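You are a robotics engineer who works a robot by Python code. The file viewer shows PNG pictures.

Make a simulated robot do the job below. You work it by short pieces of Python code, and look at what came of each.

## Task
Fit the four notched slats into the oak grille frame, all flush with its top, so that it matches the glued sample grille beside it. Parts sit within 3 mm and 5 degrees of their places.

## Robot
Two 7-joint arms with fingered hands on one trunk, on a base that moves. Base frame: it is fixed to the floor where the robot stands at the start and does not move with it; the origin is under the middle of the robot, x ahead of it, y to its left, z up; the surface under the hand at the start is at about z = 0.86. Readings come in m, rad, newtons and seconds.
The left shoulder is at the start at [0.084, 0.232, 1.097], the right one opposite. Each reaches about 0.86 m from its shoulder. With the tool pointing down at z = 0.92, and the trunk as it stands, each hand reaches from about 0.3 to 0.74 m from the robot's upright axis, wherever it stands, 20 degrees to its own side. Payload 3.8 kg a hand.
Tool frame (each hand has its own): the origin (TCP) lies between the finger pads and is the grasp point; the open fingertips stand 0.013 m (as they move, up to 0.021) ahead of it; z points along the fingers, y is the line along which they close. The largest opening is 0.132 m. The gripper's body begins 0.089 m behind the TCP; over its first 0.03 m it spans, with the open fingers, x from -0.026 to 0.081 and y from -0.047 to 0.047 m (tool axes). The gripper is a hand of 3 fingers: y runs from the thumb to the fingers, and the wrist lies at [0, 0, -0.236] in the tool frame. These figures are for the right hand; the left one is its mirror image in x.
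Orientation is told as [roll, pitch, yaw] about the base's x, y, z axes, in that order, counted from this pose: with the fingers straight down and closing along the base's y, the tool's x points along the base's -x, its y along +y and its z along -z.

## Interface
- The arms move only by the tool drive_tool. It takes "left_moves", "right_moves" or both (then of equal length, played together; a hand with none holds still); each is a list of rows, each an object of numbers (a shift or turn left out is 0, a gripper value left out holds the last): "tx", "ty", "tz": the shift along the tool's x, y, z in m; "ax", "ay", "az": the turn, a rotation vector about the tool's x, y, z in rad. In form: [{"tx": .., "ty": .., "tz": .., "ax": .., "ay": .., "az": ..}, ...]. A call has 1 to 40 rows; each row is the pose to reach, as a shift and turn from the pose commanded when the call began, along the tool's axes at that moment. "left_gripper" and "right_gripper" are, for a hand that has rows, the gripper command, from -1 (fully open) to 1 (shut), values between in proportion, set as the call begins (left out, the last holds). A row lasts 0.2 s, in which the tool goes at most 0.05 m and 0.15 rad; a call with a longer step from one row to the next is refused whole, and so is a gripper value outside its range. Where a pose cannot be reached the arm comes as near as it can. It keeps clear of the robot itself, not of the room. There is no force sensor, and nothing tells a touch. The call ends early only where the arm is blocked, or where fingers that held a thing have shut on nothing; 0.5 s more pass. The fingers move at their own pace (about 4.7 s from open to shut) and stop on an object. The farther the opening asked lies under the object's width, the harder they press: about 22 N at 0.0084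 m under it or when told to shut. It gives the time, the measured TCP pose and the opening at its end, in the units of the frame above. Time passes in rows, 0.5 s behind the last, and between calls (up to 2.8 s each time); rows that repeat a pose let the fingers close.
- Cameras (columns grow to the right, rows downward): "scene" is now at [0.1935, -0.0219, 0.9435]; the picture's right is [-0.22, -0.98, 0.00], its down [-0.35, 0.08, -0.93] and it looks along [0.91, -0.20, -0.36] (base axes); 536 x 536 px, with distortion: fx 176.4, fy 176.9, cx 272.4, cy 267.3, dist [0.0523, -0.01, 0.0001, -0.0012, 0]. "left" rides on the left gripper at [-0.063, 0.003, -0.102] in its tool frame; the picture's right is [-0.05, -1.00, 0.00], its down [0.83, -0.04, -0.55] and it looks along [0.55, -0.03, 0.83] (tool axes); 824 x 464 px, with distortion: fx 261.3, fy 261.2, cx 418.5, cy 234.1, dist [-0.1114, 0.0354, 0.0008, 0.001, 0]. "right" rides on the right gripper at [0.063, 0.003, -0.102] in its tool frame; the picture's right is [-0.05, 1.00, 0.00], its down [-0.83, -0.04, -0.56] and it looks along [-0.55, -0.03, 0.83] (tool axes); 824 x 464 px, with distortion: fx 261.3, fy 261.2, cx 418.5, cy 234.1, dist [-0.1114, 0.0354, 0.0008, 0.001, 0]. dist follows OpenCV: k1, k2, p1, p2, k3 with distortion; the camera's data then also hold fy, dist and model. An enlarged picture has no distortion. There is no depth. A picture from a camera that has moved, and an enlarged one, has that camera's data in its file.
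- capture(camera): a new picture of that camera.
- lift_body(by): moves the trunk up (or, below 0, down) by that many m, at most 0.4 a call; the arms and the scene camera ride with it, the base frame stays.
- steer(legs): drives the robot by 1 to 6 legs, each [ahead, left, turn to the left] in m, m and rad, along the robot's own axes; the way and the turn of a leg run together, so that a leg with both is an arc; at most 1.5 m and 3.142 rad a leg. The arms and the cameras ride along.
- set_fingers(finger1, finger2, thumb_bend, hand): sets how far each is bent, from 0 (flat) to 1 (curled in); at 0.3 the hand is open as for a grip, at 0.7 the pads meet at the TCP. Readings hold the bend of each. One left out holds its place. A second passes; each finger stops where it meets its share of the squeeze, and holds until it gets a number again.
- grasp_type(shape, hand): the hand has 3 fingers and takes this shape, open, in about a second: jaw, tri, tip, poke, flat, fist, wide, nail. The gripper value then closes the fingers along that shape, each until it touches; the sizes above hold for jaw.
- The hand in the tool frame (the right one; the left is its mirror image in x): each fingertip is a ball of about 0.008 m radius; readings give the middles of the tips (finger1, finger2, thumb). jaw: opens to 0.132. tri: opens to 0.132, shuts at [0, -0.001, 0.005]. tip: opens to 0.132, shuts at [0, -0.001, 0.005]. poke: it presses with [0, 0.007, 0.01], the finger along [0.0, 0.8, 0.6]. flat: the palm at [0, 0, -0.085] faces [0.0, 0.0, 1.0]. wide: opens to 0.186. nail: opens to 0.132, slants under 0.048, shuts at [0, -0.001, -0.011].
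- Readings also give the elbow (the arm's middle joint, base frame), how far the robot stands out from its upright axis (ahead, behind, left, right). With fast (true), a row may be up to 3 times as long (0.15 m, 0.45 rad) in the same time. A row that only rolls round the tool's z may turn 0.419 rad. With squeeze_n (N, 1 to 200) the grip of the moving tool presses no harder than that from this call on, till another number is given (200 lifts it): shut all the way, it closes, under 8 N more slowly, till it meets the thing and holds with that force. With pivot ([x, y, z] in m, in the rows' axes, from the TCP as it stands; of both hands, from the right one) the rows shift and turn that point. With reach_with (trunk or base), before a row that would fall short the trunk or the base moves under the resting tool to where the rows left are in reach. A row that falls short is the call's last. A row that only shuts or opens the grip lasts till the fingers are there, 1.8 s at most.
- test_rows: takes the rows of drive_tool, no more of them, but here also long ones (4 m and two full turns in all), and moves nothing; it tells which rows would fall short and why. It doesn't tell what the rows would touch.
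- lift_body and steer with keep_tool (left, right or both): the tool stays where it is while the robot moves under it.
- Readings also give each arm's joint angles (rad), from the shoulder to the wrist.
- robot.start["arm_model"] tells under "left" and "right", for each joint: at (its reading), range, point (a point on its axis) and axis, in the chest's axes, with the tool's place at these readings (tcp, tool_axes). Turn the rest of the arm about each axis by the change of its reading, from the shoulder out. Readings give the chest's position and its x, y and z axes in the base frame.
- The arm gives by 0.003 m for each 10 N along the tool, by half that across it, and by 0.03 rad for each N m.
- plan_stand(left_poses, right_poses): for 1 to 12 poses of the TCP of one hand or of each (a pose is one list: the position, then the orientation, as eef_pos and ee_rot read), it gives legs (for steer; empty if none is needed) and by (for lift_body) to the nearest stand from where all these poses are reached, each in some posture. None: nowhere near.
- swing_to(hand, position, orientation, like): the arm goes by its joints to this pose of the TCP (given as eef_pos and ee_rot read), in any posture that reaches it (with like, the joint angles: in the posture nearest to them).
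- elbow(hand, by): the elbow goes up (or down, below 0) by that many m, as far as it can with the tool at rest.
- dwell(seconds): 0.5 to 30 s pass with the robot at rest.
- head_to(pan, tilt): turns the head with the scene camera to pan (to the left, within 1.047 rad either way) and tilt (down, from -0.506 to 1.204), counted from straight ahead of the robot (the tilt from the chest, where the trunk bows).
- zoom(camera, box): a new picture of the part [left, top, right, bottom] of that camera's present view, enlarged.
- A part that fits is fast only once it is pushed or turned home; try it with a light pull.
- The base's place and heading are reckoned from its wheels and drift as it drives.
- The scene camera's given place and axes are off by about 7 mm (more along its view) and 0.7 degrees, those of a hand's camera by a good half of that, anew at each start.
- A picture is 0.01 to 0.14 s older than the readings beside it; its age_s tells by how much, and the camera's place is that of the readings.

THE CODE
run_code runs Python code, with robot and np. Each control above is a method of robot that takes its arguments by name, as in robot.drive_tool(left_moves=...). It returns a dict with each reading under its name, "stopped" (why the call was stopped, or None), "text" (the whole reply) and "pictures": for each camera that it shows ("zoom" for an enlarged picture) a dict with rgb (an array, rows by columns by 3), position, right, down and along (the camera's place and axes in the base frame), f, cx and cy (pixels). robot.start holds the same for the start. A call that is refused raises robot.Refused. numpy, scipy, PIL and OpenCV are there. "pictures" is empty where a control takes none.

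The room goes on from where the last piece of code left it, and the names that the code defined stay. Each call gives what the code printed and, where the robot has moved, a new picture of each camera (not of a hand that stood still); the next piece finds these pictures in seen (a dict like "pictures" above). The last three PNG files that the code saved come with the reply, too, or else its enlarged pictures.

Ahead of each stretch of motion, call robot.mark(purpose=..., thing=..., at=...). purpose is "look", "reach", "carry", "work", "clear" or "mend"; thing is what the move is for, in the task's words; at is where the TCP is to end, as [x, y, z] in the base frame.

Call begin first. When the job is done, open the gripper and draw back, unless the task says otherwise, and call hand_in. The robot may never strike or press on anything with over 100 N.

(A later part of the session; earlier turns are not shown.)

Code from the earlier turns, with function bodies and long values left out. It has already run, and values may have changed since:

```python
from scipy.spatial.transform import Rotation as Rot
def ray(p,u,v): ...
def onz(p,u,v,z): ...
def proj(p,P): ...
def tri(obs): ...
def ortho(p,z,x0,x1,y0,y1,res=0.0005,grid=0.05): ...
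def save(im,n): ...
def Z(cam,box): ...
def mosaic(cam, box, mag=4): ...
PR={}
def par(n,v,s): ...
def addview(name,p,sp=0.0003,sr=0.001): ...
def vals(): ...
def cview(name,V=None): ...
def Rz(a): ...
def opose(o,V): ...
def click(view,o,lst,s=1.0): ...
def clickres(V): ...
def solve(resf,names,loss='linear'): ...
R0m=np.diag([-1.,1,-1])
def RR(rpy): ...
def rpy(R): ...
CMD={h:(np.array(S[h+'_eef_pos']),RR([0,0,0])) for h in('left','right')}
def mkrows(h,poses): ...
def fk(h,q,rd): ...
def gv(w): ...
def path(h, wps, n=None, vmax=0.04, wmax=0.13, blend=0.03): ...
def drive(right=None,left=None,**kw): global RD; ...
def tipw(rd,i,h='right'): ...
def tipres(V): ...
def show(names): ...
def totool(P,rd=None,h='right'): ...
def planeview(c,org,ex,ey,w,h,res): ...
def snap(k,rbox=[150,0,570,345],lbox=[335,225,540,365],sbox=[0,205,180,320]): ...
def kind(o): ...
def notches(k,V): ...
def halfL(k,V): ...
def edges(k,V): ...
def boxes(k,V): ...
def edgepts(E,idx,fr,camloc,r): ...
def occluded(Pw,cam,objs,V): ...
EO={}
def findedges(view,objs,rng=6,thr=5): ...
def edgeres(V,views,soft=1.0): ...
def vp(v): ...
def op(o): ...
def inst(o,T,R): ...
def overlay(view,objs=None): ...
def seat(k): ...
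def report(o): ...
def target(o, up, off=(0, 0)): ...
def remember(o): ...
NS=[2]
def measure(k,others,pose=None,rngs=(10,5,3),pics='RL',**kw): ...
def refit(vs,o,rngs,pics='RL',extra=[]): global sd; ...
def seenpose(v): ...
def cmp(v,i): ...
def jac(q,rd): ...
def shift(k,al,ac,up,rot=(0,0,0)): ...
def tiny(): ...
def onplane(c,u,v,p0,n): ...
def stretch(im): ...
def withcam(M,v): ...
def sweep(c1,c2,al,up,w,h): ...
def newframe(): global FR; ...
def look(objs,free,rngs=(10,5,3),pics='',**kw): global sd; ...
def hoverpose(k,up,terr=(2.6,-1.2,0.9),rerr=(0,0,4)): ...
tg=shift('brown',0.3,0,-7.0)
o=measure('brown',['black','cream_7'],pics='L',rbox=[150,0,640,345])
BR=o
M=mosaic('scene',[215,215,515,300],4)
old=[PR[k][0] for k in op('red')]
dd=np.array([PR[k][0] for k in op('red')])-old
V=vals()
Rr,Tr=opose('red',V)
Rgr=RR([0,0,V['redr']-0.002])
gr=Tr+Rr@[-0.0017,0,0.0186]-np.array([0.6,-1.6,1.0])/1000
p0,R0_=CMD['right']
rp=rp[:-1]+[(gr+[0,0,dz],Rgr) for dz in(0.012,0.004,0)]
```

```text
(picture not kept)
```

```python
r=drive([CMD['right']],right_gripper=1,squeeze_n=14)
inst('red_15',Tr+[0,0.001,0.001],Rr@Rot.from_euler('x',-0.06).as_matrix())
vs=look(['cream_7',BR,'red_15','black','sample'],['red_15','cream_7',BR],rngs=(14,8,5,3),rbox=[370,0,824,380],lbox=[335,225,545,440],sbox=[0,215,515,300],pics='')
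pt,Rt=seenpose(vs[0]);Ro,To=opose('red_15',vals());IH=(Rt.T@Ro,Rt.T@(To-pt))
show(op('red_15'));print(IH[1],Rot.from_matrix(R0m@IH[0]).as_euler('xyz'));cmp(vs[0],-1);report('cream_7');report(BR)
```

```text
right cmd [ 0.3781 -0.283   0.8778] [ 0.      0.     -0.1605] read [0.3784, -0.2839, 0.8781] [0.004, 0.001, -0.159] w 0.0075 [[0.0117, 0.0112, 0.0045], [-0.0123, 0.0106, 0.005], [0.0003, -0.0112, 0.0038]]
stopped None clock 35.7 chest [0.0399, 0.0002, 1.0795] base [-0.0003, -0.0024, -0.001]
fit {'R15': ({'red_15': 93, 'sample': 126}, 0.22), 'L15': ({'frame_15': 412, 'cream_7': 107, 'brown_14': 106, 'red_15': 143, 'black': 132, 'sample': 309}, 0.22), 'S15': ({'frame_15': 239, 'cream_7': 54, 'brown_14': 56, 'red_15': 132, 'black': 141, 'sample': 305}, 0.26)}
frame_15x 428.32±0.09; frame_15y 178.64±0.06; frame_15r -130.26±0.42
red_15x 380.50±0.09; red_15y -284.19±0.14; red_15r -165.65±0.67; red_15z 861.31±0.05; red_15roll -106.99±2.78; red_15pitch 8.71±0.45
[-3.18257925e-03  2.77128400e-05  1.71665154e-02] [-0.11113245  0.00646746 -0.00934969]
R15 tcp err [-0.72 -0.82  0.68] wrist err [-0.36 -1.88  0.7 ] rot err [4.5 1.5 4.2] [1.517, 1.667, -0.948, 2.327, 1.728, -1.497, -0.344]
cream_7 roll,pitch,yaw mrad [-6.1 -0.9  3.1]
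  end -0.092 bottom (along,across,up) mm [ 0.48 -0.42  0.  ] top [ 0.47 -0.31  0.  ]
  end +0.092 bottom (along,across,up) mm [0.48 0.16 0.16] top [0.47 0.27 0.16]
brown_14 roll,pitch,yaw mrad [-6.   0.5 -1.3]
  end -0.072 bottom (along,across,up) mm [-0.4   0.56  0.18] top [-0.39  0.67  0.18]
  end +0.072 bottom (along,across,up) mm [-0.4   0.37  0.1 ] top [-0.39  0.48  0.1 ]
at 36 s; pictures: scene, right, t.png
```

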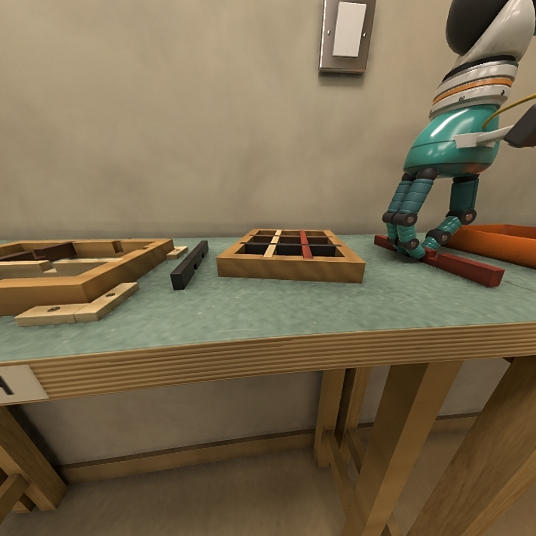

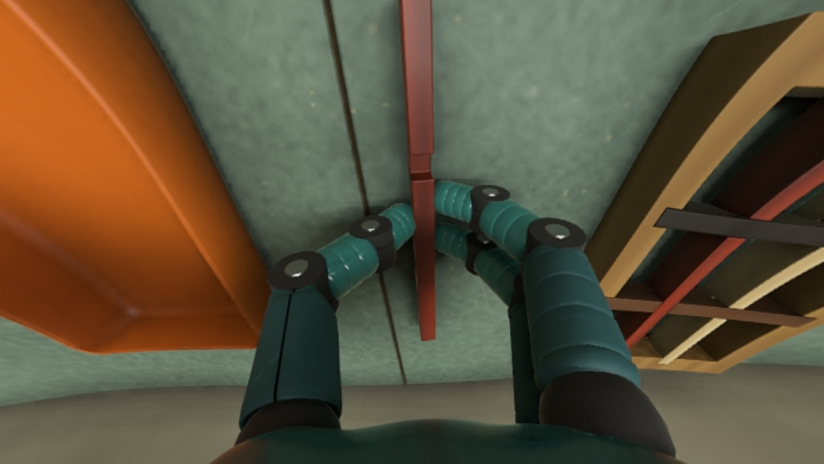

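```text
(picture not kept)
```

```python
remember('red_15')
hp,hR=hoverpose('red',0.0222,terr=(2.8,-1.1,0.8),rerr=(0,0,3));print(hp,rpy(hR))
rp=path('right',[(gr+[0,0,0.057],Rgr),(hp+[0,-0.012,0.028],hR),(hp+[0,0,0.002],hR)],vmax=0.036,blend=0.026)+[(hp,hR)]
print(len(rp),[p.round(3).tolist() for p,_ in rp[:4]+rp[-5:]])
print(robot.test_rows(right_moves=mkrows('right',rp))['text'])
robot.mark(purpose='carry',thing='red slat',at=(hp-[0,0,0.022]).tolist())
r=drive(rp)
OT=['black','cream_7',BR]
o=measure('red',OT,pics='L',rngs=(14,8,5,3),rbox=[240,0,680,350]);cmp(f'R{NS[0]}',-1)
```

```text
[0.44984461 0.17323626 0.90462953] [ 0.11107022 -0.00746421  1.44611016]
19 [[0.378, -0.283, 0.884], [0.378, -0.283, 0.902], [0.379, -0.277, 0.926], [0.383, -0.251, 0.935], [0.446, 0.137, 0.933], [0.449, 0.161, 0.924], [0.45, 0.171, 0.912], [0.45, 0.173, 0.907], [0.45, 0.173, 0.905]]
every row is in reach
right fingertips at the last pose, as now bent (base frame): [[0.438, 0.162, 0.902], [0.442, 0.186, 0.901], [0.462, 0.171, 0.901]]
right cmd [0.4498 0.1732 0.9046] [ 0.1111 -0.0075  1.4461] read [0.4532, 0.1745, 0.905] [0.113, -0.009, 1.449] w 0.0071 [[0.0126, 0.0117, 0.0046], [-0.0116, 0.0112, 0.0049], [0.0008, -0.0112, 0.0043]]
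stopped None clock 40.2 chest [0.0398, 0.0002, 1.0774] base [-0.0003, -0.0024, -0.001]
fit {'R16': (100, 0.29), 'L16': (117, 0.22), 'S16': (122, 0.29)}
red_16 roll,pitch,yaw mrad [ 2.5 -2.7 -3.2]
  end -0.092 bottom (along,across,up) mm [ 0.33 -0.28 21.86] top [ 0.28 -0.32 21.86]
  end +0.092 bottom (along,across,up) mm [ 0.33 -0.87 22.35] top [ 0.28 -0.91 22.35]
  in hand [-1.07 -0.28 16.79] [-110.6    5.   -12.3]
R16 tcp err [ 3.61 -0.8   0.51] wrist err [ 3.82 -1.13  0.48] rot err [1.9 0.8 4.9] [2.103, 0.155, -1.129, 1.075, 1.614, -1.726, -1.644]
at 40 s; pictures: scene, right, oL16.png
```

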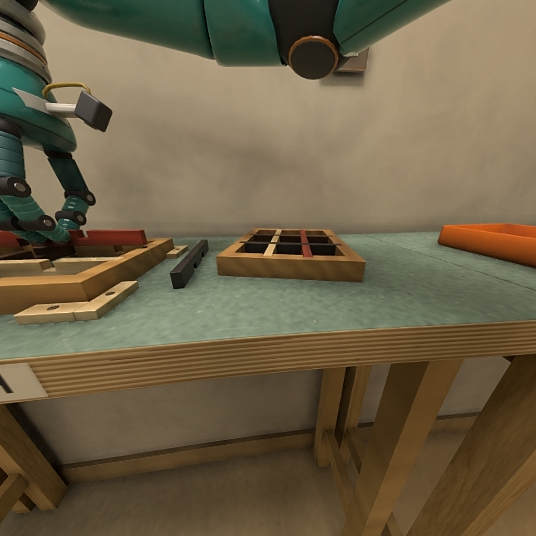

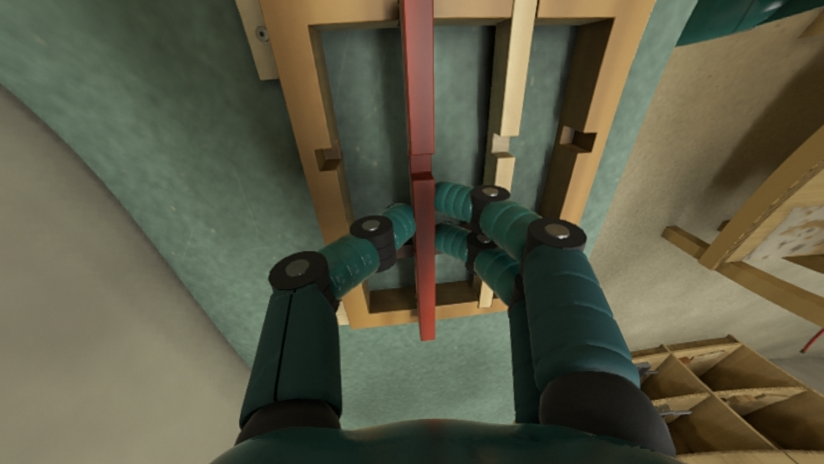

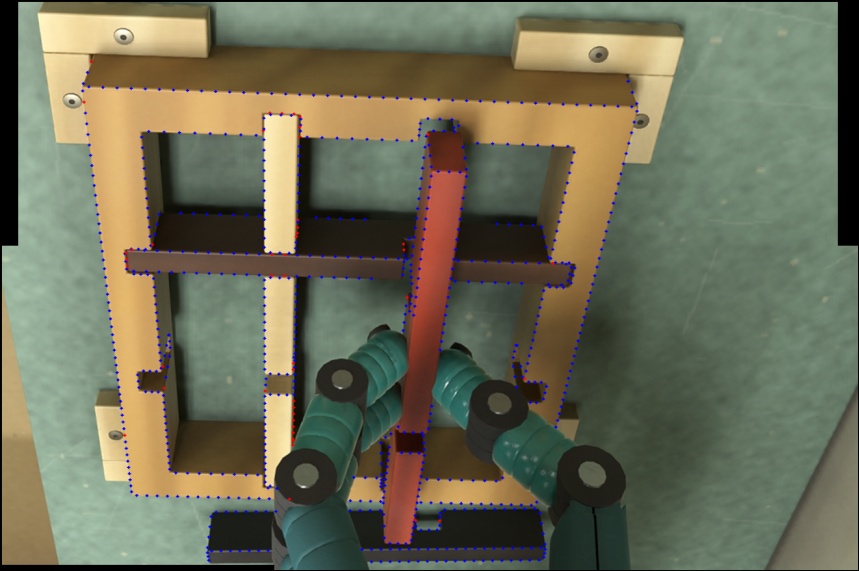

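```python
r=drive([shift('red',-0.2,0.55,dz,(0,0,2.0)) for dz in(-1.0,-2.6,-4.3,-6.2)])
o=measure('red',OT,pics='',rbox=[240,0,680,350]);cmp(f'R{NS[0]}',-1);tiny()
```

```text
right cmd [0.4493 0.1731 0.8984] [ 0.1111 -0.0075  1.4481] read [0.4505, 0.1731, 0.8994] [0.113, -0.009, 1.449] w 0.0071 [[0.0126, 0.0117, 0.0046], [-0.0123, 0.0101, 0.0048], [0.0008, -0.0112, 0.0043]]
stopped None clock 41.2 chest [0.0398, 0.0002, 1.0774] base [-0.0003, -0.0024, -0.001]
fit {'R17': (100, 0.26), 'L17': (102, 0.21), 'S17': (108, 0.32)}
red_17 roll,pitch,yaw mrad [-0.9 16.6 -2.3]
  end -0.092 bottom (along,across,up) mm [-0.58  0.73 17.63] top [-0.28  0.75 17.62]
  end +0.092 bottom (along,across,up) mm [-0.6   0.31 14.57] top [-0.3   0.32 14.57]
  in hand [-1.87 -1.72 17.04] [-114.    24.2  -13.6]
R17 tcp err [ 2.91 -1.21  0.76] wrist err [ 3.29 -1.45  0.71] rot err [1.3 1.5 2.3] [2.091, 0.157, -1.134, 1.089, 1.607, -1.719, -1.635]
at 41 s; pictures: scene, right, t.png
```

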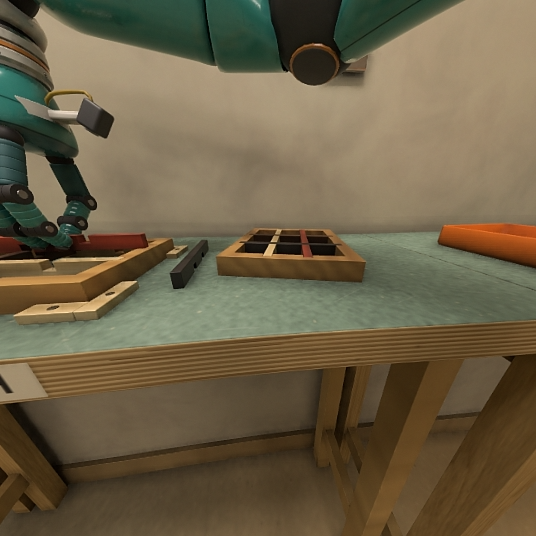

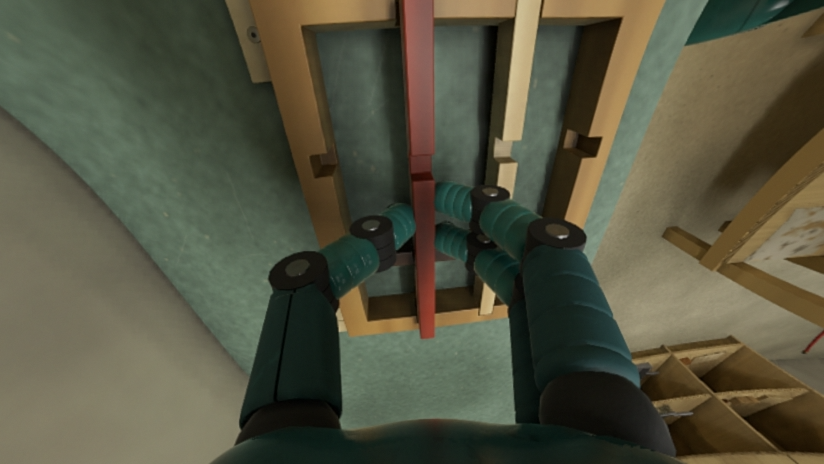

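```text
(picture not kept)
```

```python
r=drive([shift('red',0.55,-0.45,0,(0,0,1.0)),shift('red',0.55,-0.45,-0.6,(0,0,1.0))])
o=measure('red',OT,pics='',rbox=[240,0,680,350]);cmp(f'R{NS[0]}',-1);tiny()
```

```text
right cmd [0.4498 0.1736 0.8978] [ 0.1111 -0.0075  1.4491] read [0.4503, 0.1736, 0.8979] [0.113, -0.007, 1.449] w 0.0071 [[0.0126, 0.0117, 0.0046], [-0.0123, 0.0101, 0.0048], [0.0008, -0.0112, 0.0043]]
stopped None clock 41.8 chest [0.0398, 0.0002, 1.0774] base [-0.0003, -0.0024, -0.001]
fit {'R18': (100, 0.27), 'L18': (100, 0.21), 'S18': (106, 0.31)}
red_18 roll,pitch,yaw mrad [-0.3 24.9 -0.9]
  end -0.092 bottom (along,across,up) mm [ 0.19  0.48 17.41] top [ 0.64  0.49 17.41]
  end +0.092 bottom (along,across,up) mm [ 0.14  0.31 12.83] top [ 0.59  0.32 12.83]
  in hand [-2.19 -2.05 16.47] [-113.4   30.6  -12.9]
R18 tcp err [ 2.62 -0.81  0.38] wrist err [ 3.08 -0.83  0.33] rot err [0.3 1.9 1.9] [2.091, 0.154, -1.134, 1.08, 1.606, -1.717, -1.639]
at 42 s; pictures: scene, t.png
```

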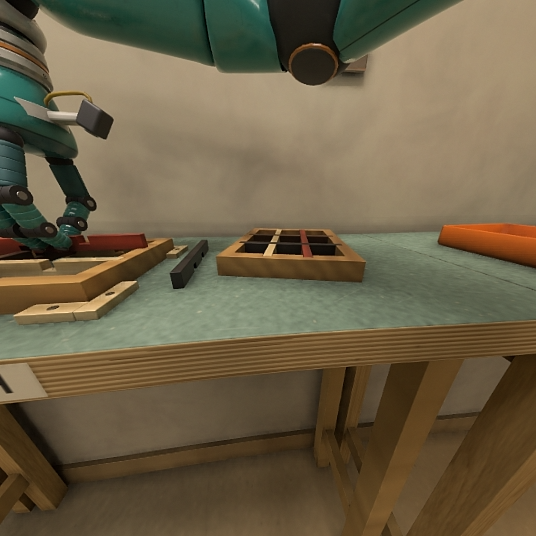

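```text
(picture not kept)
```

```python
r=drive([shift('red',-0.1,-0.45,0.2,(0,0,3.0))])
o=measure('red',OT,pics='',rbox=[240,0,680,350]);cmp(f'R{NS[0]}',-1)
a=Z('scene',[100,210,190,290]);save(a['rgb'],'a.png')
```

```text
right cmd [0.4502 0.1734 0.898 ] [ 0.1111 -0.0075  1.4521] read [0.4503, 0.1736, 0.8979] [0.113, -0.007, 1.449] w 0.0071 [[0.0126, 0.0117, 0.0046], [-0.0123, 0.0101, 0.0048], [0.0008, -0.0112, 0.0043]]
stopped None clock 42.1 chest [0.0398, 0.0002, 1.0774] base [-0.0003, -0.0024, -0.001]
fit {'R19': (100, 0.26), 'L19': (99, 0.22), 'S19': (107, 0.31)}
red_19 roll,pitch,yaw mrad [-1.1 25.  -0.8]
  end -0.092 bottom (along,across,up) mm [ 0.24  0.46 17.39] top [ 0.69  0.48 17.38]
  end +0.092 bottom (along,across,up) mm [ 0.18  0.31 12.79] top [ 0.63  0.33 12.79]
  in hand [-2.24 -2.06 16.5 ] [-114.2   30.7  -12.8]
R19 tcp err [ 2.2  -0.63  0.15] wrist err [ 2.57 -0.71  0.1 ] rot err [ 0.2  1.6 -1.1] [2.091, 0.154, -1.134, 1.08, 1.606, -1.717, -1.639]
at 42 s; pictures: scene, a.png
```

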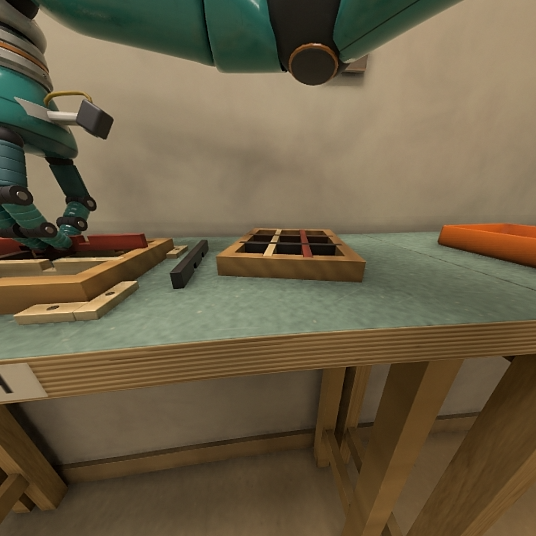

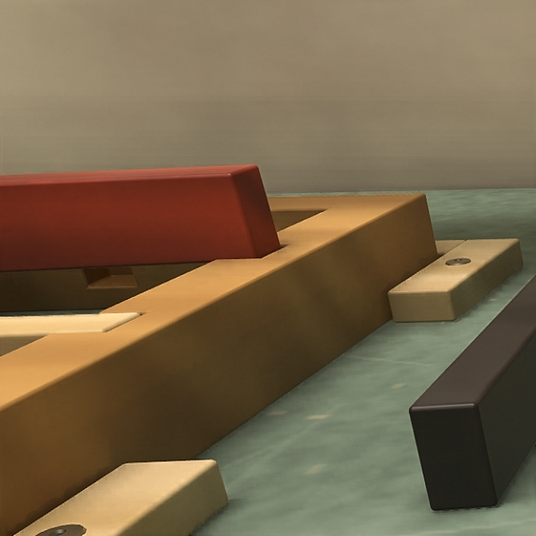

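```python
r=drive([shift('red',-0.1,-0.3,0),shift('red',-0.1,-0.3,-1.5)])
o=measure('red',OT,pics='',rbox=[240,0,680,350]);cmp(f'R{NS[0]}',-1);tiny()
```

```text
right cmd [0.4505 0.1733 0.8965] [ 0.1111 -0.0075  1.4521] read [0.4522, 0.1722, 0.8963] [0.113, -0.009, 1.451] w 0.007 [[0.0126, 0.0117, 0.0046], [-0.0123, 0.0101, 0.0048], [0.0008, -0.0112, 0.0043]]
stopped None clock 42.9 chest [0.0397, 0.0001, 1.0774] base [-0.0003, -0.0024, -0.001]
fit {'R20': (95, 0.26), 'L20': (108, 0.22), 'S20': (92, 0.31)}
red_20 roll,pitch,yaw mrad [  2.4 -13.7  -0.8]
  end -0.092 bottom (along,across,up) mm [ 0.59 -0.33 12.33] top [ 0.34 -0.38 12.33]
  end +0.092 bottom (along,across,up) mm [ 0.57 -0.49 14.85] top [ 0.32 -0.53 14.84]
  in hand [-3.73 -0.81 16.57] [-110.7   -5.9  -10.7]
R20 tcp err [ 2.78 -0.72  0.14] wrist err [ 3.2  -1.07  0.09] rot err [ 1.4  1.8 -0.6] [2.087, 0.154, -1.136, 1.079, 1.604, -1.716, -1.642]
at 43 s; pictures: scene, t.png
```

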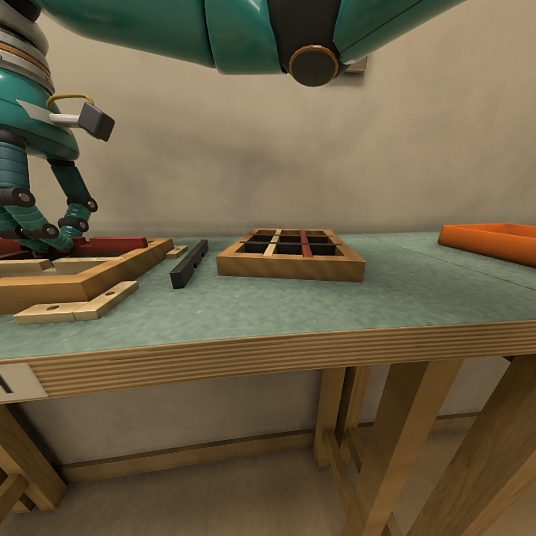

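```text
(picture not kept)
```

```python
r=drive([shift('red',-0.25,0.4,dz) for dz in(-0.8,-3,-5.8,-7.6)])
o=measure('red',OT,pics='',rbox=[240,0,680,350]);cmp(f'R{NS[0]}',-1);tiny()
```

```text
right cmd [0.4501 0.1731 0.8889] [ 0.1111 -0.0075  1.4521] read [0.4507, 0.1729, 0.8883] [0.113, -0.007, 1.449] w 0.007 [[0.0126, 0.0117, 0.0046], [-0.0123, 0.0101, 0.0048], [0.0008, -0.0112, 0.0043]]
stopped None clock 44.2 chest [0.0398, 0.0002, 1.0774] base [-0.0003, -0.0024, -0.001]
fit {'R21': (96, 0.3), 'L21': (88, 0.31), 'S21': (59, 0.36)}
red_21 roll,pitch,yaw mrad [ 1.2 -3.1 -1.3]
  end -0.092 bottom (along,across,up) mm [-0.37  0.31  4.85] top [-0.42  0.29  4.85]
  end +0.092 bottom (along,across,up) mm [-0.37  0.06  5.42] top [-0.43  0.04  5.42]
  in hand [-2.3  -1.82 16.89] [-111.9    2.8  -10.2]
R21 tcp err [ 2.5  -1.32 -0.62] wrist err [ 2.97 -1.63 -0.68] rot err [ 1.2  2.1 -0.7] [2.072, 0.155, -1.143, 1.093, 1.593, -1.705, -1.639]
at 44 s; pictures: scene, right, t.png
```

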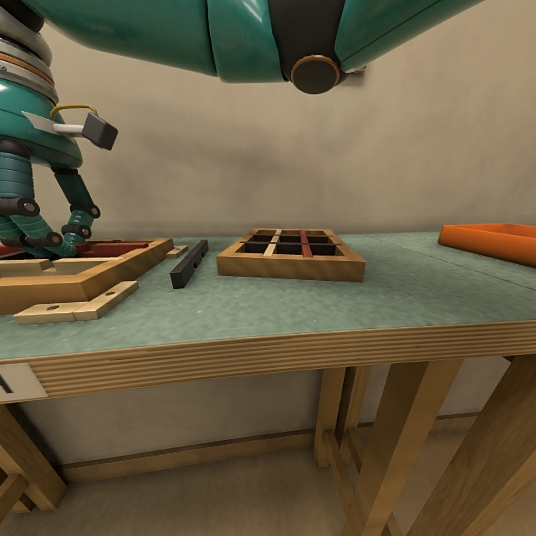

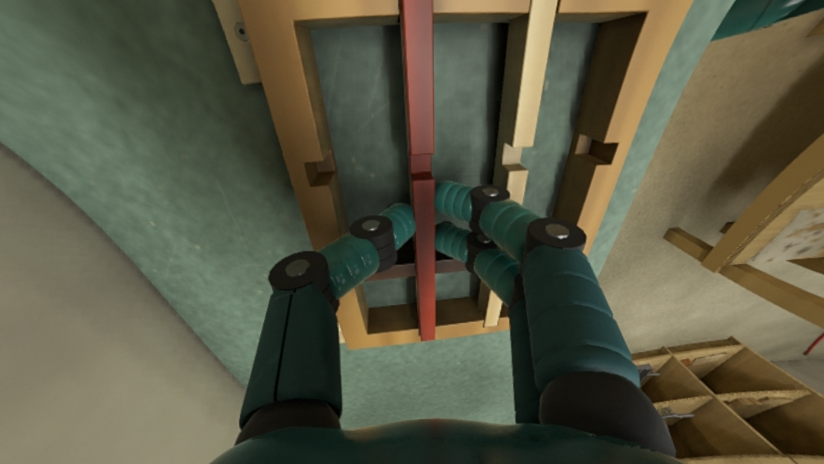

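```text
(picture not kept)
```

```python
tg=shift('red',0.4,-0.1,-6.5)
robot.mark(purpose='work',thing='red slat',at=tg[0].tolist())
r=drive(path('right',[tg],n=3))
o=measure('red',OT,pics='L',rbox=[240,0,680,350]);cmp(f'R{NS[0]}',-1);RE=o
```

```text
right cmd [0.4502 0.1735 0.8824] [ 0.1111 -0.0075  1.4521] read [0.4501, 0.1726, 0.8833] [0.113, -0.007, 1.449] w 0.007 [[0.0126, 0.0117, 0.0046], [-0.0123, 0.0101, 0.0048], [0.0008, -0.0112, 0.0043]]
stopped None clock 44.9 chest [0.0398, 0.0002, 1.0774] base [-0.0003, -0.0024, -0.001]
fit {'R22': (92, 0.35), 'L22': (73, 0.32), 'S22': (58, 0.34)}
red_22 roll,pitch,yaw mrad [-4.5  0.3 -1.9]
  end -0.092 bottom (along,across,up) mm [-0.41  0.29  0.04] top [-0.4   0.37  0.04]
  end +0.092 bottom (along,across,up) mm [-0.41 -0.06 -0.01] top [-0.4   0.03 -0.01]
  in hand [-2.63 -2.45 16.94] [-117.6    6.   -11.1]
R22 tcp err [ 2.34 -1.7   0.64] wrist err [ 2.77 -1.94  0.59] rot err [ 1.   1.8 -0.7] [2.063, 0.154, -1.147, 1.094, 1.588, -1.698, -1.639]
at 45 s; pictures: scene, right, oL22.png
```

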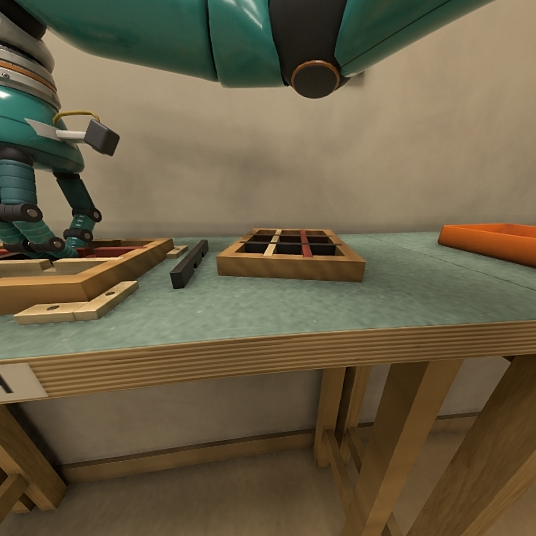

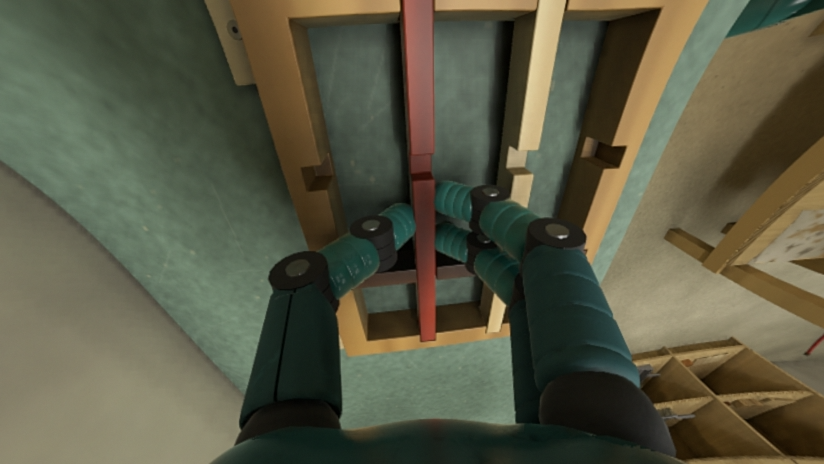

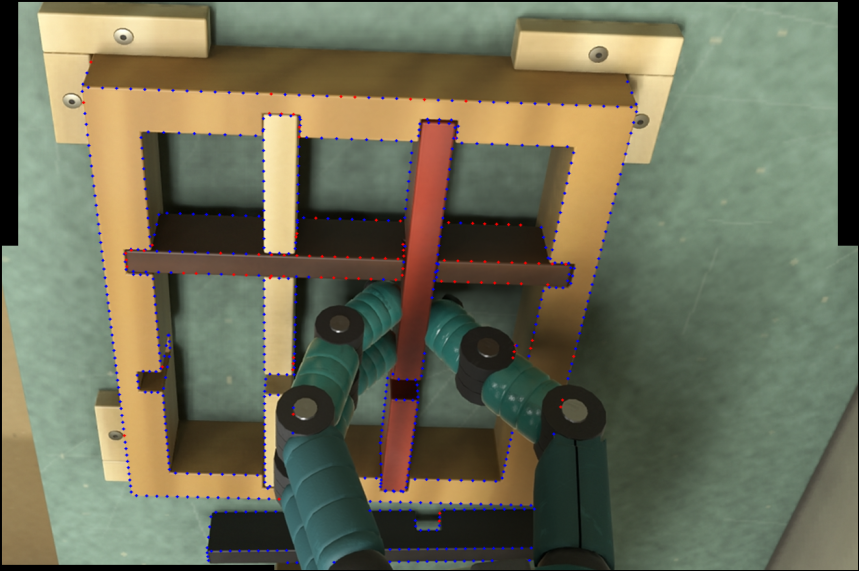

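```python
r=drive([shift('red',0.6,-0.3,0.5),shift('red',1.0,-0.5,0.6)])
o=measure('red',OT,pics='',rbox=[240,0,680,350]);cmp(f'R{NS[0]}',-1);RE=o;tiny()
```

```text
right cmd [0.4509 0.1744 0.883 ] [ 0.1111 -0.0075  1.4521] read [0.4514, 0.1724, 0.8839] [0.113, -0.007, 1.449] w 0.007 [[0.0126, 0.0117, 0.0046], [-0.0123, 0.0101, 0.0048], [0.0008, -0.0112, 0.0043]]
stopped None clock 45.5 chest [0.0397, 0.0001, 1.0774] base [-0.0003, -0.0024, -0.001]
fit {'R23': (94, 0.33), 'L23': (78, 0.3), 'S23': (55, 0.34)}
red_23 roll,pitch,yaw mrad [-1.2 -0.5 -2.1]
  end -0.092 bottom (along,across,up) mm [0.63 0.29 0.01] top [0.62 0.31 0.01]
  end +0.092 bottom (along,across,up) mm [ 0.63 -0.09  0.11] top [ 0.62 -0.07  0.11]
  in hand [-3.71 -1.24 17.65] [-114.3    5.2  -11.2]
R23 tcp err [ 1.92 -1.56  0.11] wrist err [ 2.3  -1.67  0.07] rot err [ 0.4  1.6 -0.7] [2.065, 0.148, -1.147, 1.086, 1.587, -1.698, -1.642]
at 45 s; pictures: scene, t.png
```

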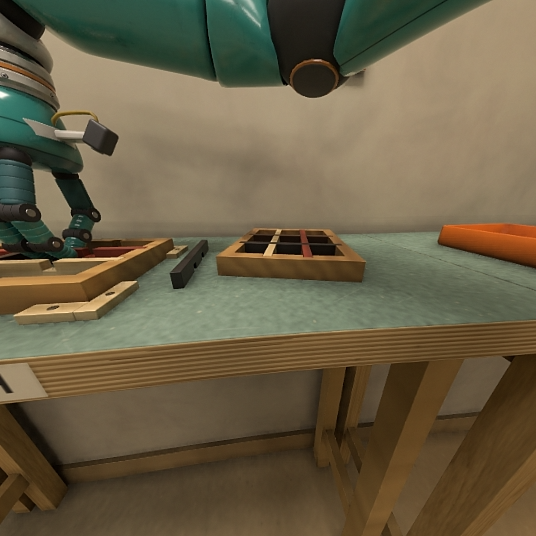

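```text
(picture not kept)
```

```python
V=vals();Rk,Tk=opose('black',V);Rgk=RR([0,0,V['blackr']])
gk=Tk+Rk@[-0.0014,-0.0007,0.0208]-np.array([0.0,-1.2,0.8])/1000
p0,R0_=CMD['right']
rp=path('right',[(p0+[0,0,0.04],R0_),(gk+[0,0,0.042],Rgk),(gk+[0,0,0.001],Rgk)],vmax=0.026,wmax=0.14,blend=0.016)
rp=rp[:-1]+[(gk,Rgk)]
print(len(rp),[(p.round(3).tolist(),round(rpy(R)[2],2)) for p,R in rp[:4]+rp[-5:]])
print(robot.test_rows(right_moves=mkrows('right',rp))['text'])
robot.mark(purpose='clear',thing='red slat',at=(p0+[0,0,0.04]).tolist())
r=drive([CMD['right']],right_gripper=gv(0.021))
robot.mark(purpose='reach',thing='black slat',at=gk.tolist())
r=drive(rp)
vs=look(['cream_7',BR,RE,'black','sample'],['cream_7',BR,RE],rngs=(14,8,5,3),rbox=[150,10,760,370],lbox=[335,225,545,400],sbox=[0,215,370,310],pics='')
pt,Rt=seenpose(vs[0]);cmp(vs[0],-1);print('tcp in black',Rk.T@(pt-Tk));report('cream_7');report(BR);report(RE)
```

```text
18 [([0.451, 0.174, 0.887], np.float64(1.45)), ([0.451, 0.174, 0.899], np.float64(1.45)), ([0.451, 0.173, 0.917], np.float64(1.44)), ([0.449, 0.164, 0.923], np.float64(1.34)), ([0.428, 0.039, 0.922], np.float64(0.04)), ([0.427, 0.03, 0.915], np.float64(-0.06)), ([0.427, 0.029, 0.897], np.float64(-0.07)), ([0.427, 0.029, 0.885], np.float64(-0.07)), ([0.427, 0.029, 0.88], np.float64(-0.07))]
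every row is in reach
right fingertips at the last pose, as now bent (base frame): [[0.417, 0.04, 0.875], [0.441, 0.037, 0.875], [0.427, 0.017, 0.876]]
right cmd [0.4509 0.1744 0.883 ] [ 0.1111 -0.0075  1.4521] read [0.4516, 0.1726, 0.8838] [0.113, -0.009, 1.449] w 0.0205 [[0.0121, 0.0184, 0.0045], [-0.0118, 0.018, 0.0055], [-0.0008, -0.0188, 0.0035]]
stopped None clock 46.6 chest [0.0398, 0.0002, 1.0774] base [-0.0003, -0.0024, -0.001]
right cmd [0.4268 0.0286 0.8802] [ 0.      0.     -0.0697] read [0.4273, 0.0278, 0.8812] [-0.001, -0.002, -0.066] w 0.0209 [[0.0121, 0.0184, 0.0045], [-0.0114, 0.019, 0.0047], [-0.0008, -0.0188, 0.0035]]
stopped None clock 50.6 chest [0.0393, -0.0003, 1.0789] base [-0.0003, -0.0024, -0.001]
fit {'R24': ({'frame_24': 126, 'cream_7': 77, 'brown_14': 35, 'red_23': 85, 'black': 76, 'sample': 81}, 0.29), 'L24': ({'frame_24': 408, 'cream_7': 109, 'brown_14': 102, 'red_23': 96, 'black': 106, 'sample': 131}, 0.21), 'S24': ({'frame_24': 187, 'cream_7': 67, 'brown_14': 42, 'red_23': 92, 'black': 109, 'sample': 305}, 0.33)}
frame_24x 428.28±0.07; frame_24y 178.59±0.04; frame_24r -130.76±0.41
R24 tcp err [-0.8  -0.95  0.73] wrist err [-1.   -1.28  0.75] rot err [ 1.4 -0.9  2.5] [1.939, 0.614, -1.171, 1.805, 1.578, -1.682, 0.106]
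tcp in black [-0.00221415 -0.00050234  0.02072903]
cream_7 roll,pitch,yaw mrad [-4.1 -0.4  2.3]
  end -0.092 bottom (along,across,up) mm [ 0.35 -0.23  0.07] top [ 0.34 -0.16  0.07]
  end +0.092 bottom (along,across,up) mm [0.35 0.19 0.14] top [0.34 0.27 0.14]
brown_14 roll,pitch,yaw mrad [ 3.7  0.5 -1.4]
  end -0.072 bottom (along,across,up) mm [0.17 0.37 0.2 ] top [0.18 0.3  0.2 ]
  end +0.072 bottom (along,across,up) mm [0.17 0.17 0.12] top [0.18 0.1  0.12]
red_23 roll,pitch,yaw mrad [-6.8  0.2 -2.5]
  end -0.092 bottom (along,across,up) mm [0.39 0.38 0.09] top [0.4  0.5  0.09]
  end +0.092 bottom (along,across,up) mm [ 0.39 -0.09  0.05] top [0.4  0.03 0.05]
at 51 s; pictures: scene, right, t.png
```

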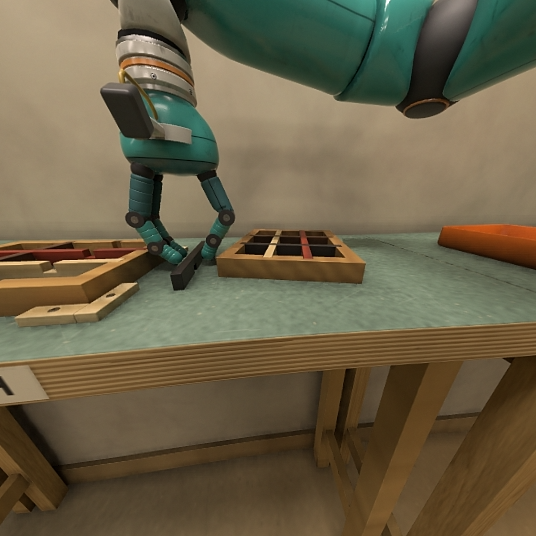

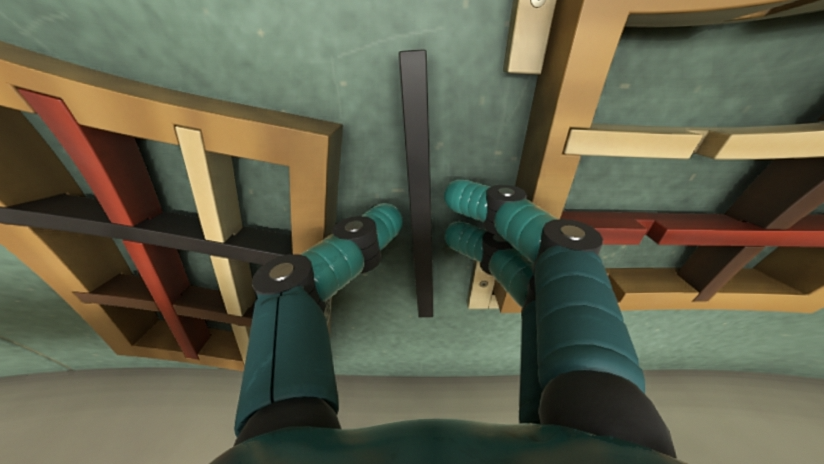

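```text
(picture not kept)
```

```python
gk=gk+Rk@[0.0006,0,0]
r=drive([(gk,Rgk)]*6,right_gripper=1,squeeze_n=14)
inst('black_25',Tk+[0,0,0.001],Rk@Rot.from_euler('x',-0.06).as_matrix())
vs=look(['cream_7',BR,RE,'black_25','sample'],['black_25'],rngs=(10,5,3),rbox=[150,10,760,370],lbox=[335,225,545,400],sbox=[0,215,370,310],pics='')
pt,Rt=seenpose(vs[0]);Ro,To=opose('black_25',vals());IH=(Rt.T@Ro,Rt.T@(To-pt))
show(op('black_25'));print(IH[1],Rot.from_matrix(R0m@IH[0]).as_euler('xyz'));cmp(vs[0],-1)
a=Z('scene',[140,210,235,300]);save(a['rgb'],'t.png')
```

```text
right cmd [0.4274 0.0286 0.8802] [ 0.      0.     -0.0697] read [0.4294, 0.0278, 0.8809] [0.001, -0.002, -0.066] w 0.006 [[0.0127, 0.0115, 0.0052], [-0.0118, 0.0112, 0.0048], [-0.0005, -0.0115, 0.004]]
stopped None clock 52.8 chest [0.0393, -0.0003, 1.0789] base [-0.0003, -0.0024, -0.001]
fit {'R25': ({'frame_25': 135, 'cream_7': 77, 'brown_14': 35, 'red_23': 88, 'black_25': 71, 'sample': 84}, 0.33), 'L25': ({'frame_25': 407, 'cream_7': 109, 'brown_14': 104, 'red_23': 96, 'black_25': 105, 'sample': 130}, 0.22), 'S25': ({'frame_25': 205, 'cream_7': 67, 'brown_14': 42, 'red_23': 92, 'black_25': 66, 'sample': 305}, 0.31)}
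frame_25x 428.27±0.02; frame_25y 178.57±0.03; frame_25r -130.66±0.29
black_25x 428.15±0.05; black_25y 28.25±0.04; black_25r -70.52±0.47; black_25z 860.93±0.04; black_25roll -48.58±2.74; black_25pitch 3.97±0.70
[-0.00116727  0.00095575  0.02005643] [-0.05036286  0.0048763  -0.00388646]
R25 tcp err [-0.48 -1.23  0.79] wrist err [-0.72 -1.65  0.81] rot err [ 1.7 -1.   3.1] [1.939, 0.614, -1.171, 1.803, 1.578, -1.682, 0.103]
at 53 s; pictures: scene, right, t.png
```

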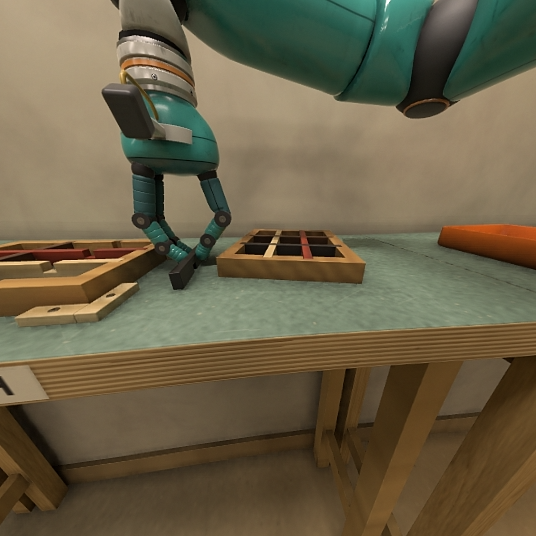

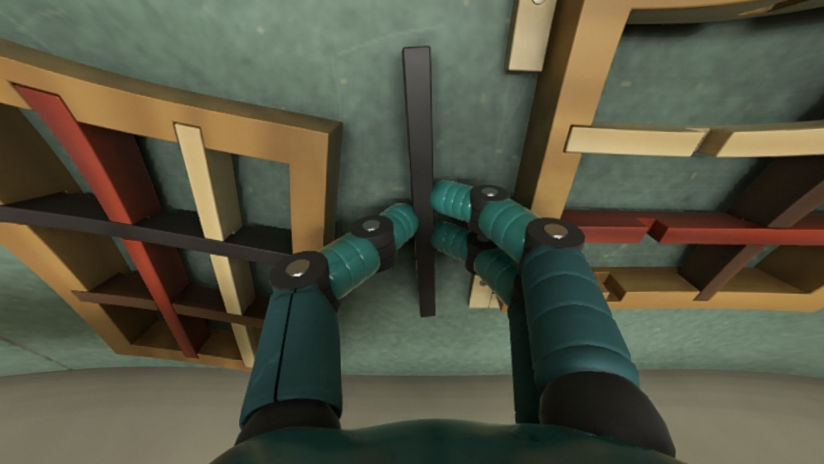

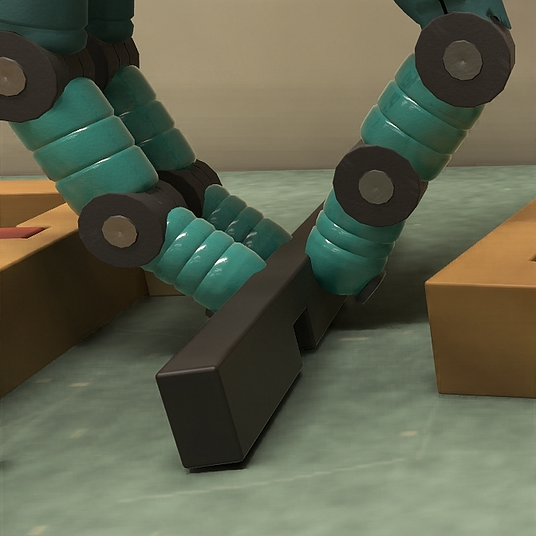

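```python
remember('black_25')
hp,hR=hoverpose('black',0.0218,terr=(-0.2,-1.2,0.8),rerr=(0,0,0.5));print(hp,rpy(hR))
rp=path('right',[(gk+[0,0,0.045],Rgk),(hp+[0,0,0.018],hR),(hp,hR)],vmax=0.024,blend=0.016)
print(len(rp),[p.round(3).tolist() for p,_ in rp])
robot.mark(purpose='carry',thing='black slat',at=(hp-[0,0,0.015]).tolist())
r=drive(rp)
OT=['cream_7',BR,RE]
o=measure('black',OT,pics='L',rngs=(14,8,5,3),rbox=[200,0,700,350]);cmp(f'R{NS[0]}',-1)
```

```text
[0.42305624 0.14823404 0.90717318] [ 0.05034418 -0.00506574 -0.1275262 ]
11 [[0.427, 0.029, 0.884], [0.427, 0.029, 0.895], [0.427, 0.029, 0.914], [0.427, 0.041, 0.925], [0.426, 0.063, 0.925], [0.425, 0.086, 0.925], [0.424, 0.109, 0.925], [0.424, 0.132, 0.925], [0.423, 0.145, 0.919], [0.423, 0.148, 0.911], [0.423, 0.148, 0.907]]
right cmd [0.4231 0.1482 0.9072] [ 0.0503 -0.0051 -0.1275] read [0.4228, 0.1482, 0.9077] [0.051, -0.003, -0.13] w 0.006 [[0.0127, 0.0115, 0.0052], [-0.0118, 0.0112, 0.0048], [-0.0005, -0.0115, 0.004]]
stopped None clock 55.5 chest [0.0393, -0.0004, 1.079] base [-0.0003, -0.0024, -0.001]
fit {'R26': (72, 0.31), 'L26': (98, 0.22), 'S26': (85, 0.33)}
black_26 roll,pitch,yaw mrad [-25.1   4.6  -1.2]
  end -0.072 bottom (along,across,up) mm [-0.97 -0.22 22.38] top [-0.89  0.24 22.37]
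  end +0.072 bottom (along,across,up) mm [-0.97 -0.38 21.72] top [-0.89  0.07 21.71]
  in hand [-0.44 -0.47 19.46] [-76.1   7.5  -2.2]
R26 tcp err [-1.06 -0.92  0.89] wrist err [-0.41 -1.05  0.89] rot err [0.6 2.7 0.1] [2.082, 0.304, -1.173, 1.457, 1.581, -1.655, 0.159]
at 55 s; pictures: scene, right, oL26.png
```

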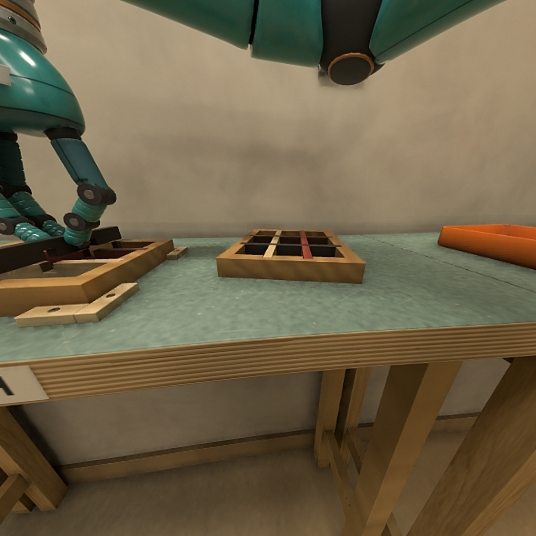

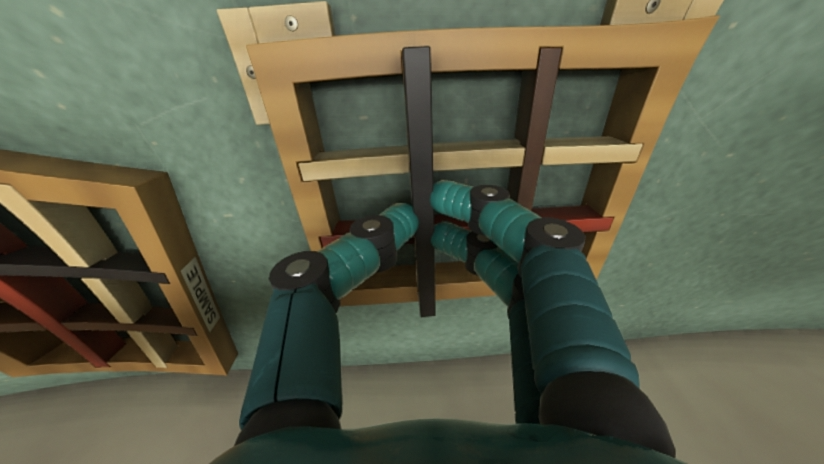

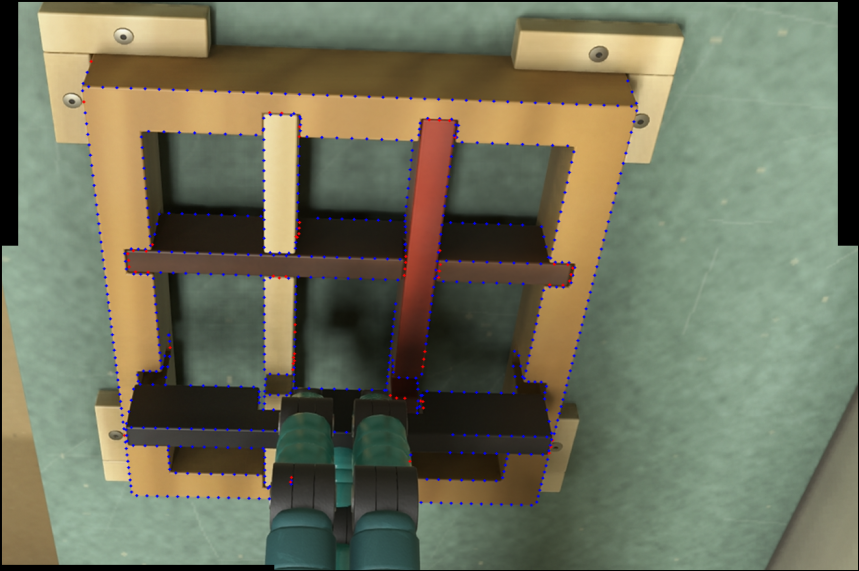

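```python
r=drive(path('right',[shift('black',0.8,-0.15,-3.0,(25,0,0))],n=3))
o=measure('black',OT,pics='',rbox=[200,0,700,350]);cmp(f'R{NS[0]}',-1);tiny()
```

```text
right cmd [0.4238 0.148  0.9042] [ 0.0753 -0.0051 -0.1277] read [0.4252, 0.1467, 0.9045] [0.07, -0.005, -0.129] w 0.006 [[0.0127, 0.0115, 0.0052], [-0.0118, 0.0112, 0.0048], [-0.0005, -0.0115, 0.004]]
stopped None clock 56.4 chest [0.0393, -0.0002, 1.079] base [-0.0003, -0.0024, -0.001]
fit {'R27': (66, 0.33), 'L27': (102, 0.21), 'S27': (92, 0.33)}
black_27 roll,pitch,yaw mrad [-7.1  2.6 -0.8]
  end -0.072 bottom (along,across,up) mm [ 0.63 -0.16 19.35] top [ 0.67 -0.03 19.35]
  end +0.072 bottom (along,across,up) mm [ 0.63 -0.28 18.97] top [ 0.67 -0.15 18.97]
  in hand [ 0.57  0.43 19.22] [-77.1   7.4  -3. ]
R27 tcp err [-0.32 -1.19  1.05] wrist err [-0.08 -0.54  1.1 ] rot err [-2.8  1.   0.1] [2.066, 0.319, -1.169, 1.482, 1.567, -1.635, 0.162]
at 56 s; pictures: scene, t.png
```

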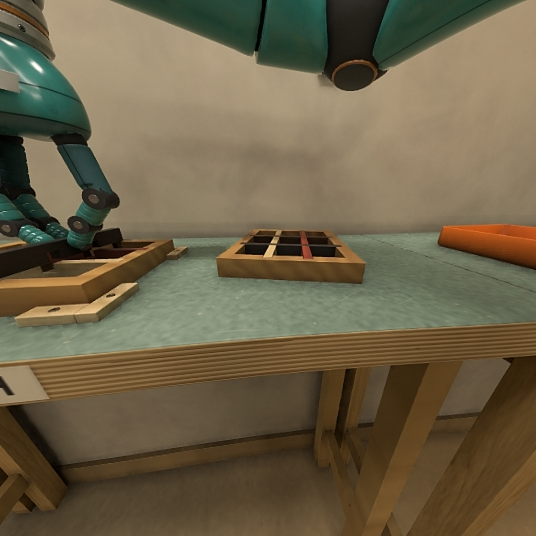

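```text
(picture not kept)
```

```python
r=drive([shift('black',-0.35,0.25,dz) for dz in(-0.5,-1.7,-3.4)])
o=measure('black',OT,pics='',rbox=[200,0,700,350]);cmp(f'R{NS[0]}',-1);tiny()
```

```text
right cmd [0.4235 0.1483 0.9008] [ 0.0753 -0.0051 -0.1277] read [0.4243, 0.1478, 0.9016] [0.07, -0.005, -0.129] w 0.006 [[0.0127, 0.0115, 0.0052], [-0.0118, 0.0112, 0.0048], [-0.0005, -0.0115, 0.004]]
stopped None clock 57.3 chest [0.0393, -0.0003, 1.079] base [-0.0003, -0.0024, -0.001]
fit {'R28': (64, 0.34), 'L28': (97, 0.2), 'S28': (72, 0.35)}
black_28 roll,pitch,yaw mrad [-1.   2.5 -2.3]
  end -0.072 bottom (along,across,up) mm [-0.15 -0.12 15.29] top [-0.11 -0.11 15.29]
  end +0.072 bottom (along,across,up) mm [-0.16 -0.46 14.93] top [-0.11 -0.44 14.93]
  in hand [ 0.33 -0.69 20.29] [-71.1   7.2  -4.5]
R28 tcp err [-0.82 -1.6   0.41] wrist err [-0.6  -0.99  0.45] rot err [-2.6  0.9  0.5] [2.061, 0.318, -1.175, 1.485, 1.56, -1.63, 0.166]
at 57 s; pictures: scene, right, t.png
```

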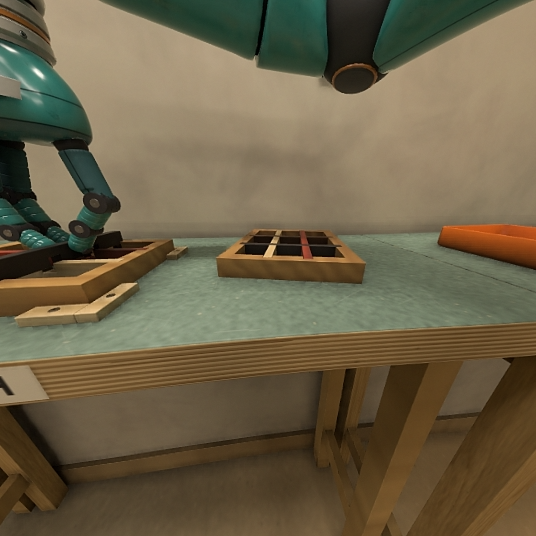

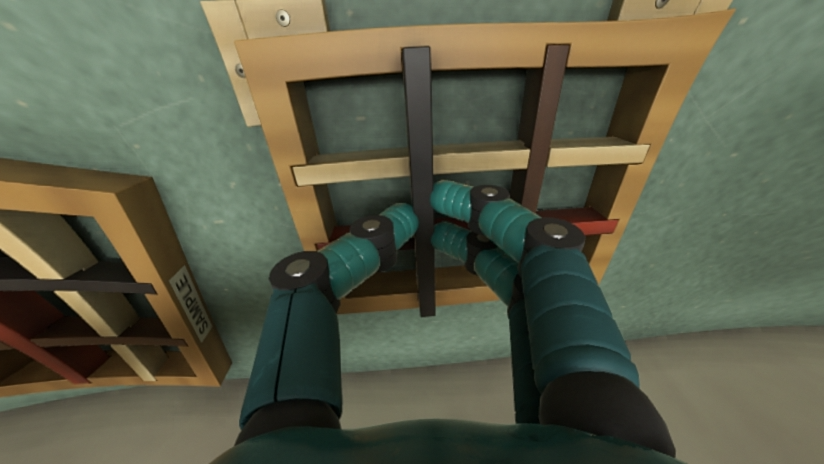

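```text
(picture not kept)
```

```python
r=drive([shift('black',0.15,0.65,dz) for dz in(-0.8,-3,-5.8,-7.9)])
o=measure('black',OT,pics='',rbox=[200,0,700,350]);cmp(f'R{NS[0]}',-1)
a=Z('left',[350,285,480,360]);save(a['rgb'],'t.png')
```

```text
right cmd [0.4237 0.1489 0.8929] [ 0.0753 -0.0051 -0.1277] read [0.4241, 0.1473, 0.8938] [0.07, -0.005, -0.129] w 0.006 [[0.0127, 0.0115, 0.0052], [-0.0118, 0.0112, 0.0048], [-0.0005, -0.0115, 0.004]]
stopped None clock 58.5 chest [0.0393, -0.0003, 1.079] base [-0.0003, -0.0024, -0.001]
fit {'R29': (72, 0.36), 'L29': (78, 0.19), 'S29': (52, 0.38)}
black_29 roll,pitch,yaw mrad [-8.8  1.9 -1.2]
  end -0.072 bottom (along,across,up) mm [0.15 0.39 7.54] top [0.19 0.55 7.54]
  end +0.072 bottom (along,across,up) mm [0.15 0.22 7.27] top [0.18 0.38 7.26]
  in hand [-0.12  0.43 20.28] [-78.8   6.7  -3.3]
R29 tcp err [-0.59 -1.47  0.59] wrist err [-0.33 -0.84  0.64] rot err [-2.7  1.1 -0. ] [2.049, 0.314, -1.182, 1.485, 1.548, -1.621, 0.164]
at 59 s; pictures: scene, right, t.png
```

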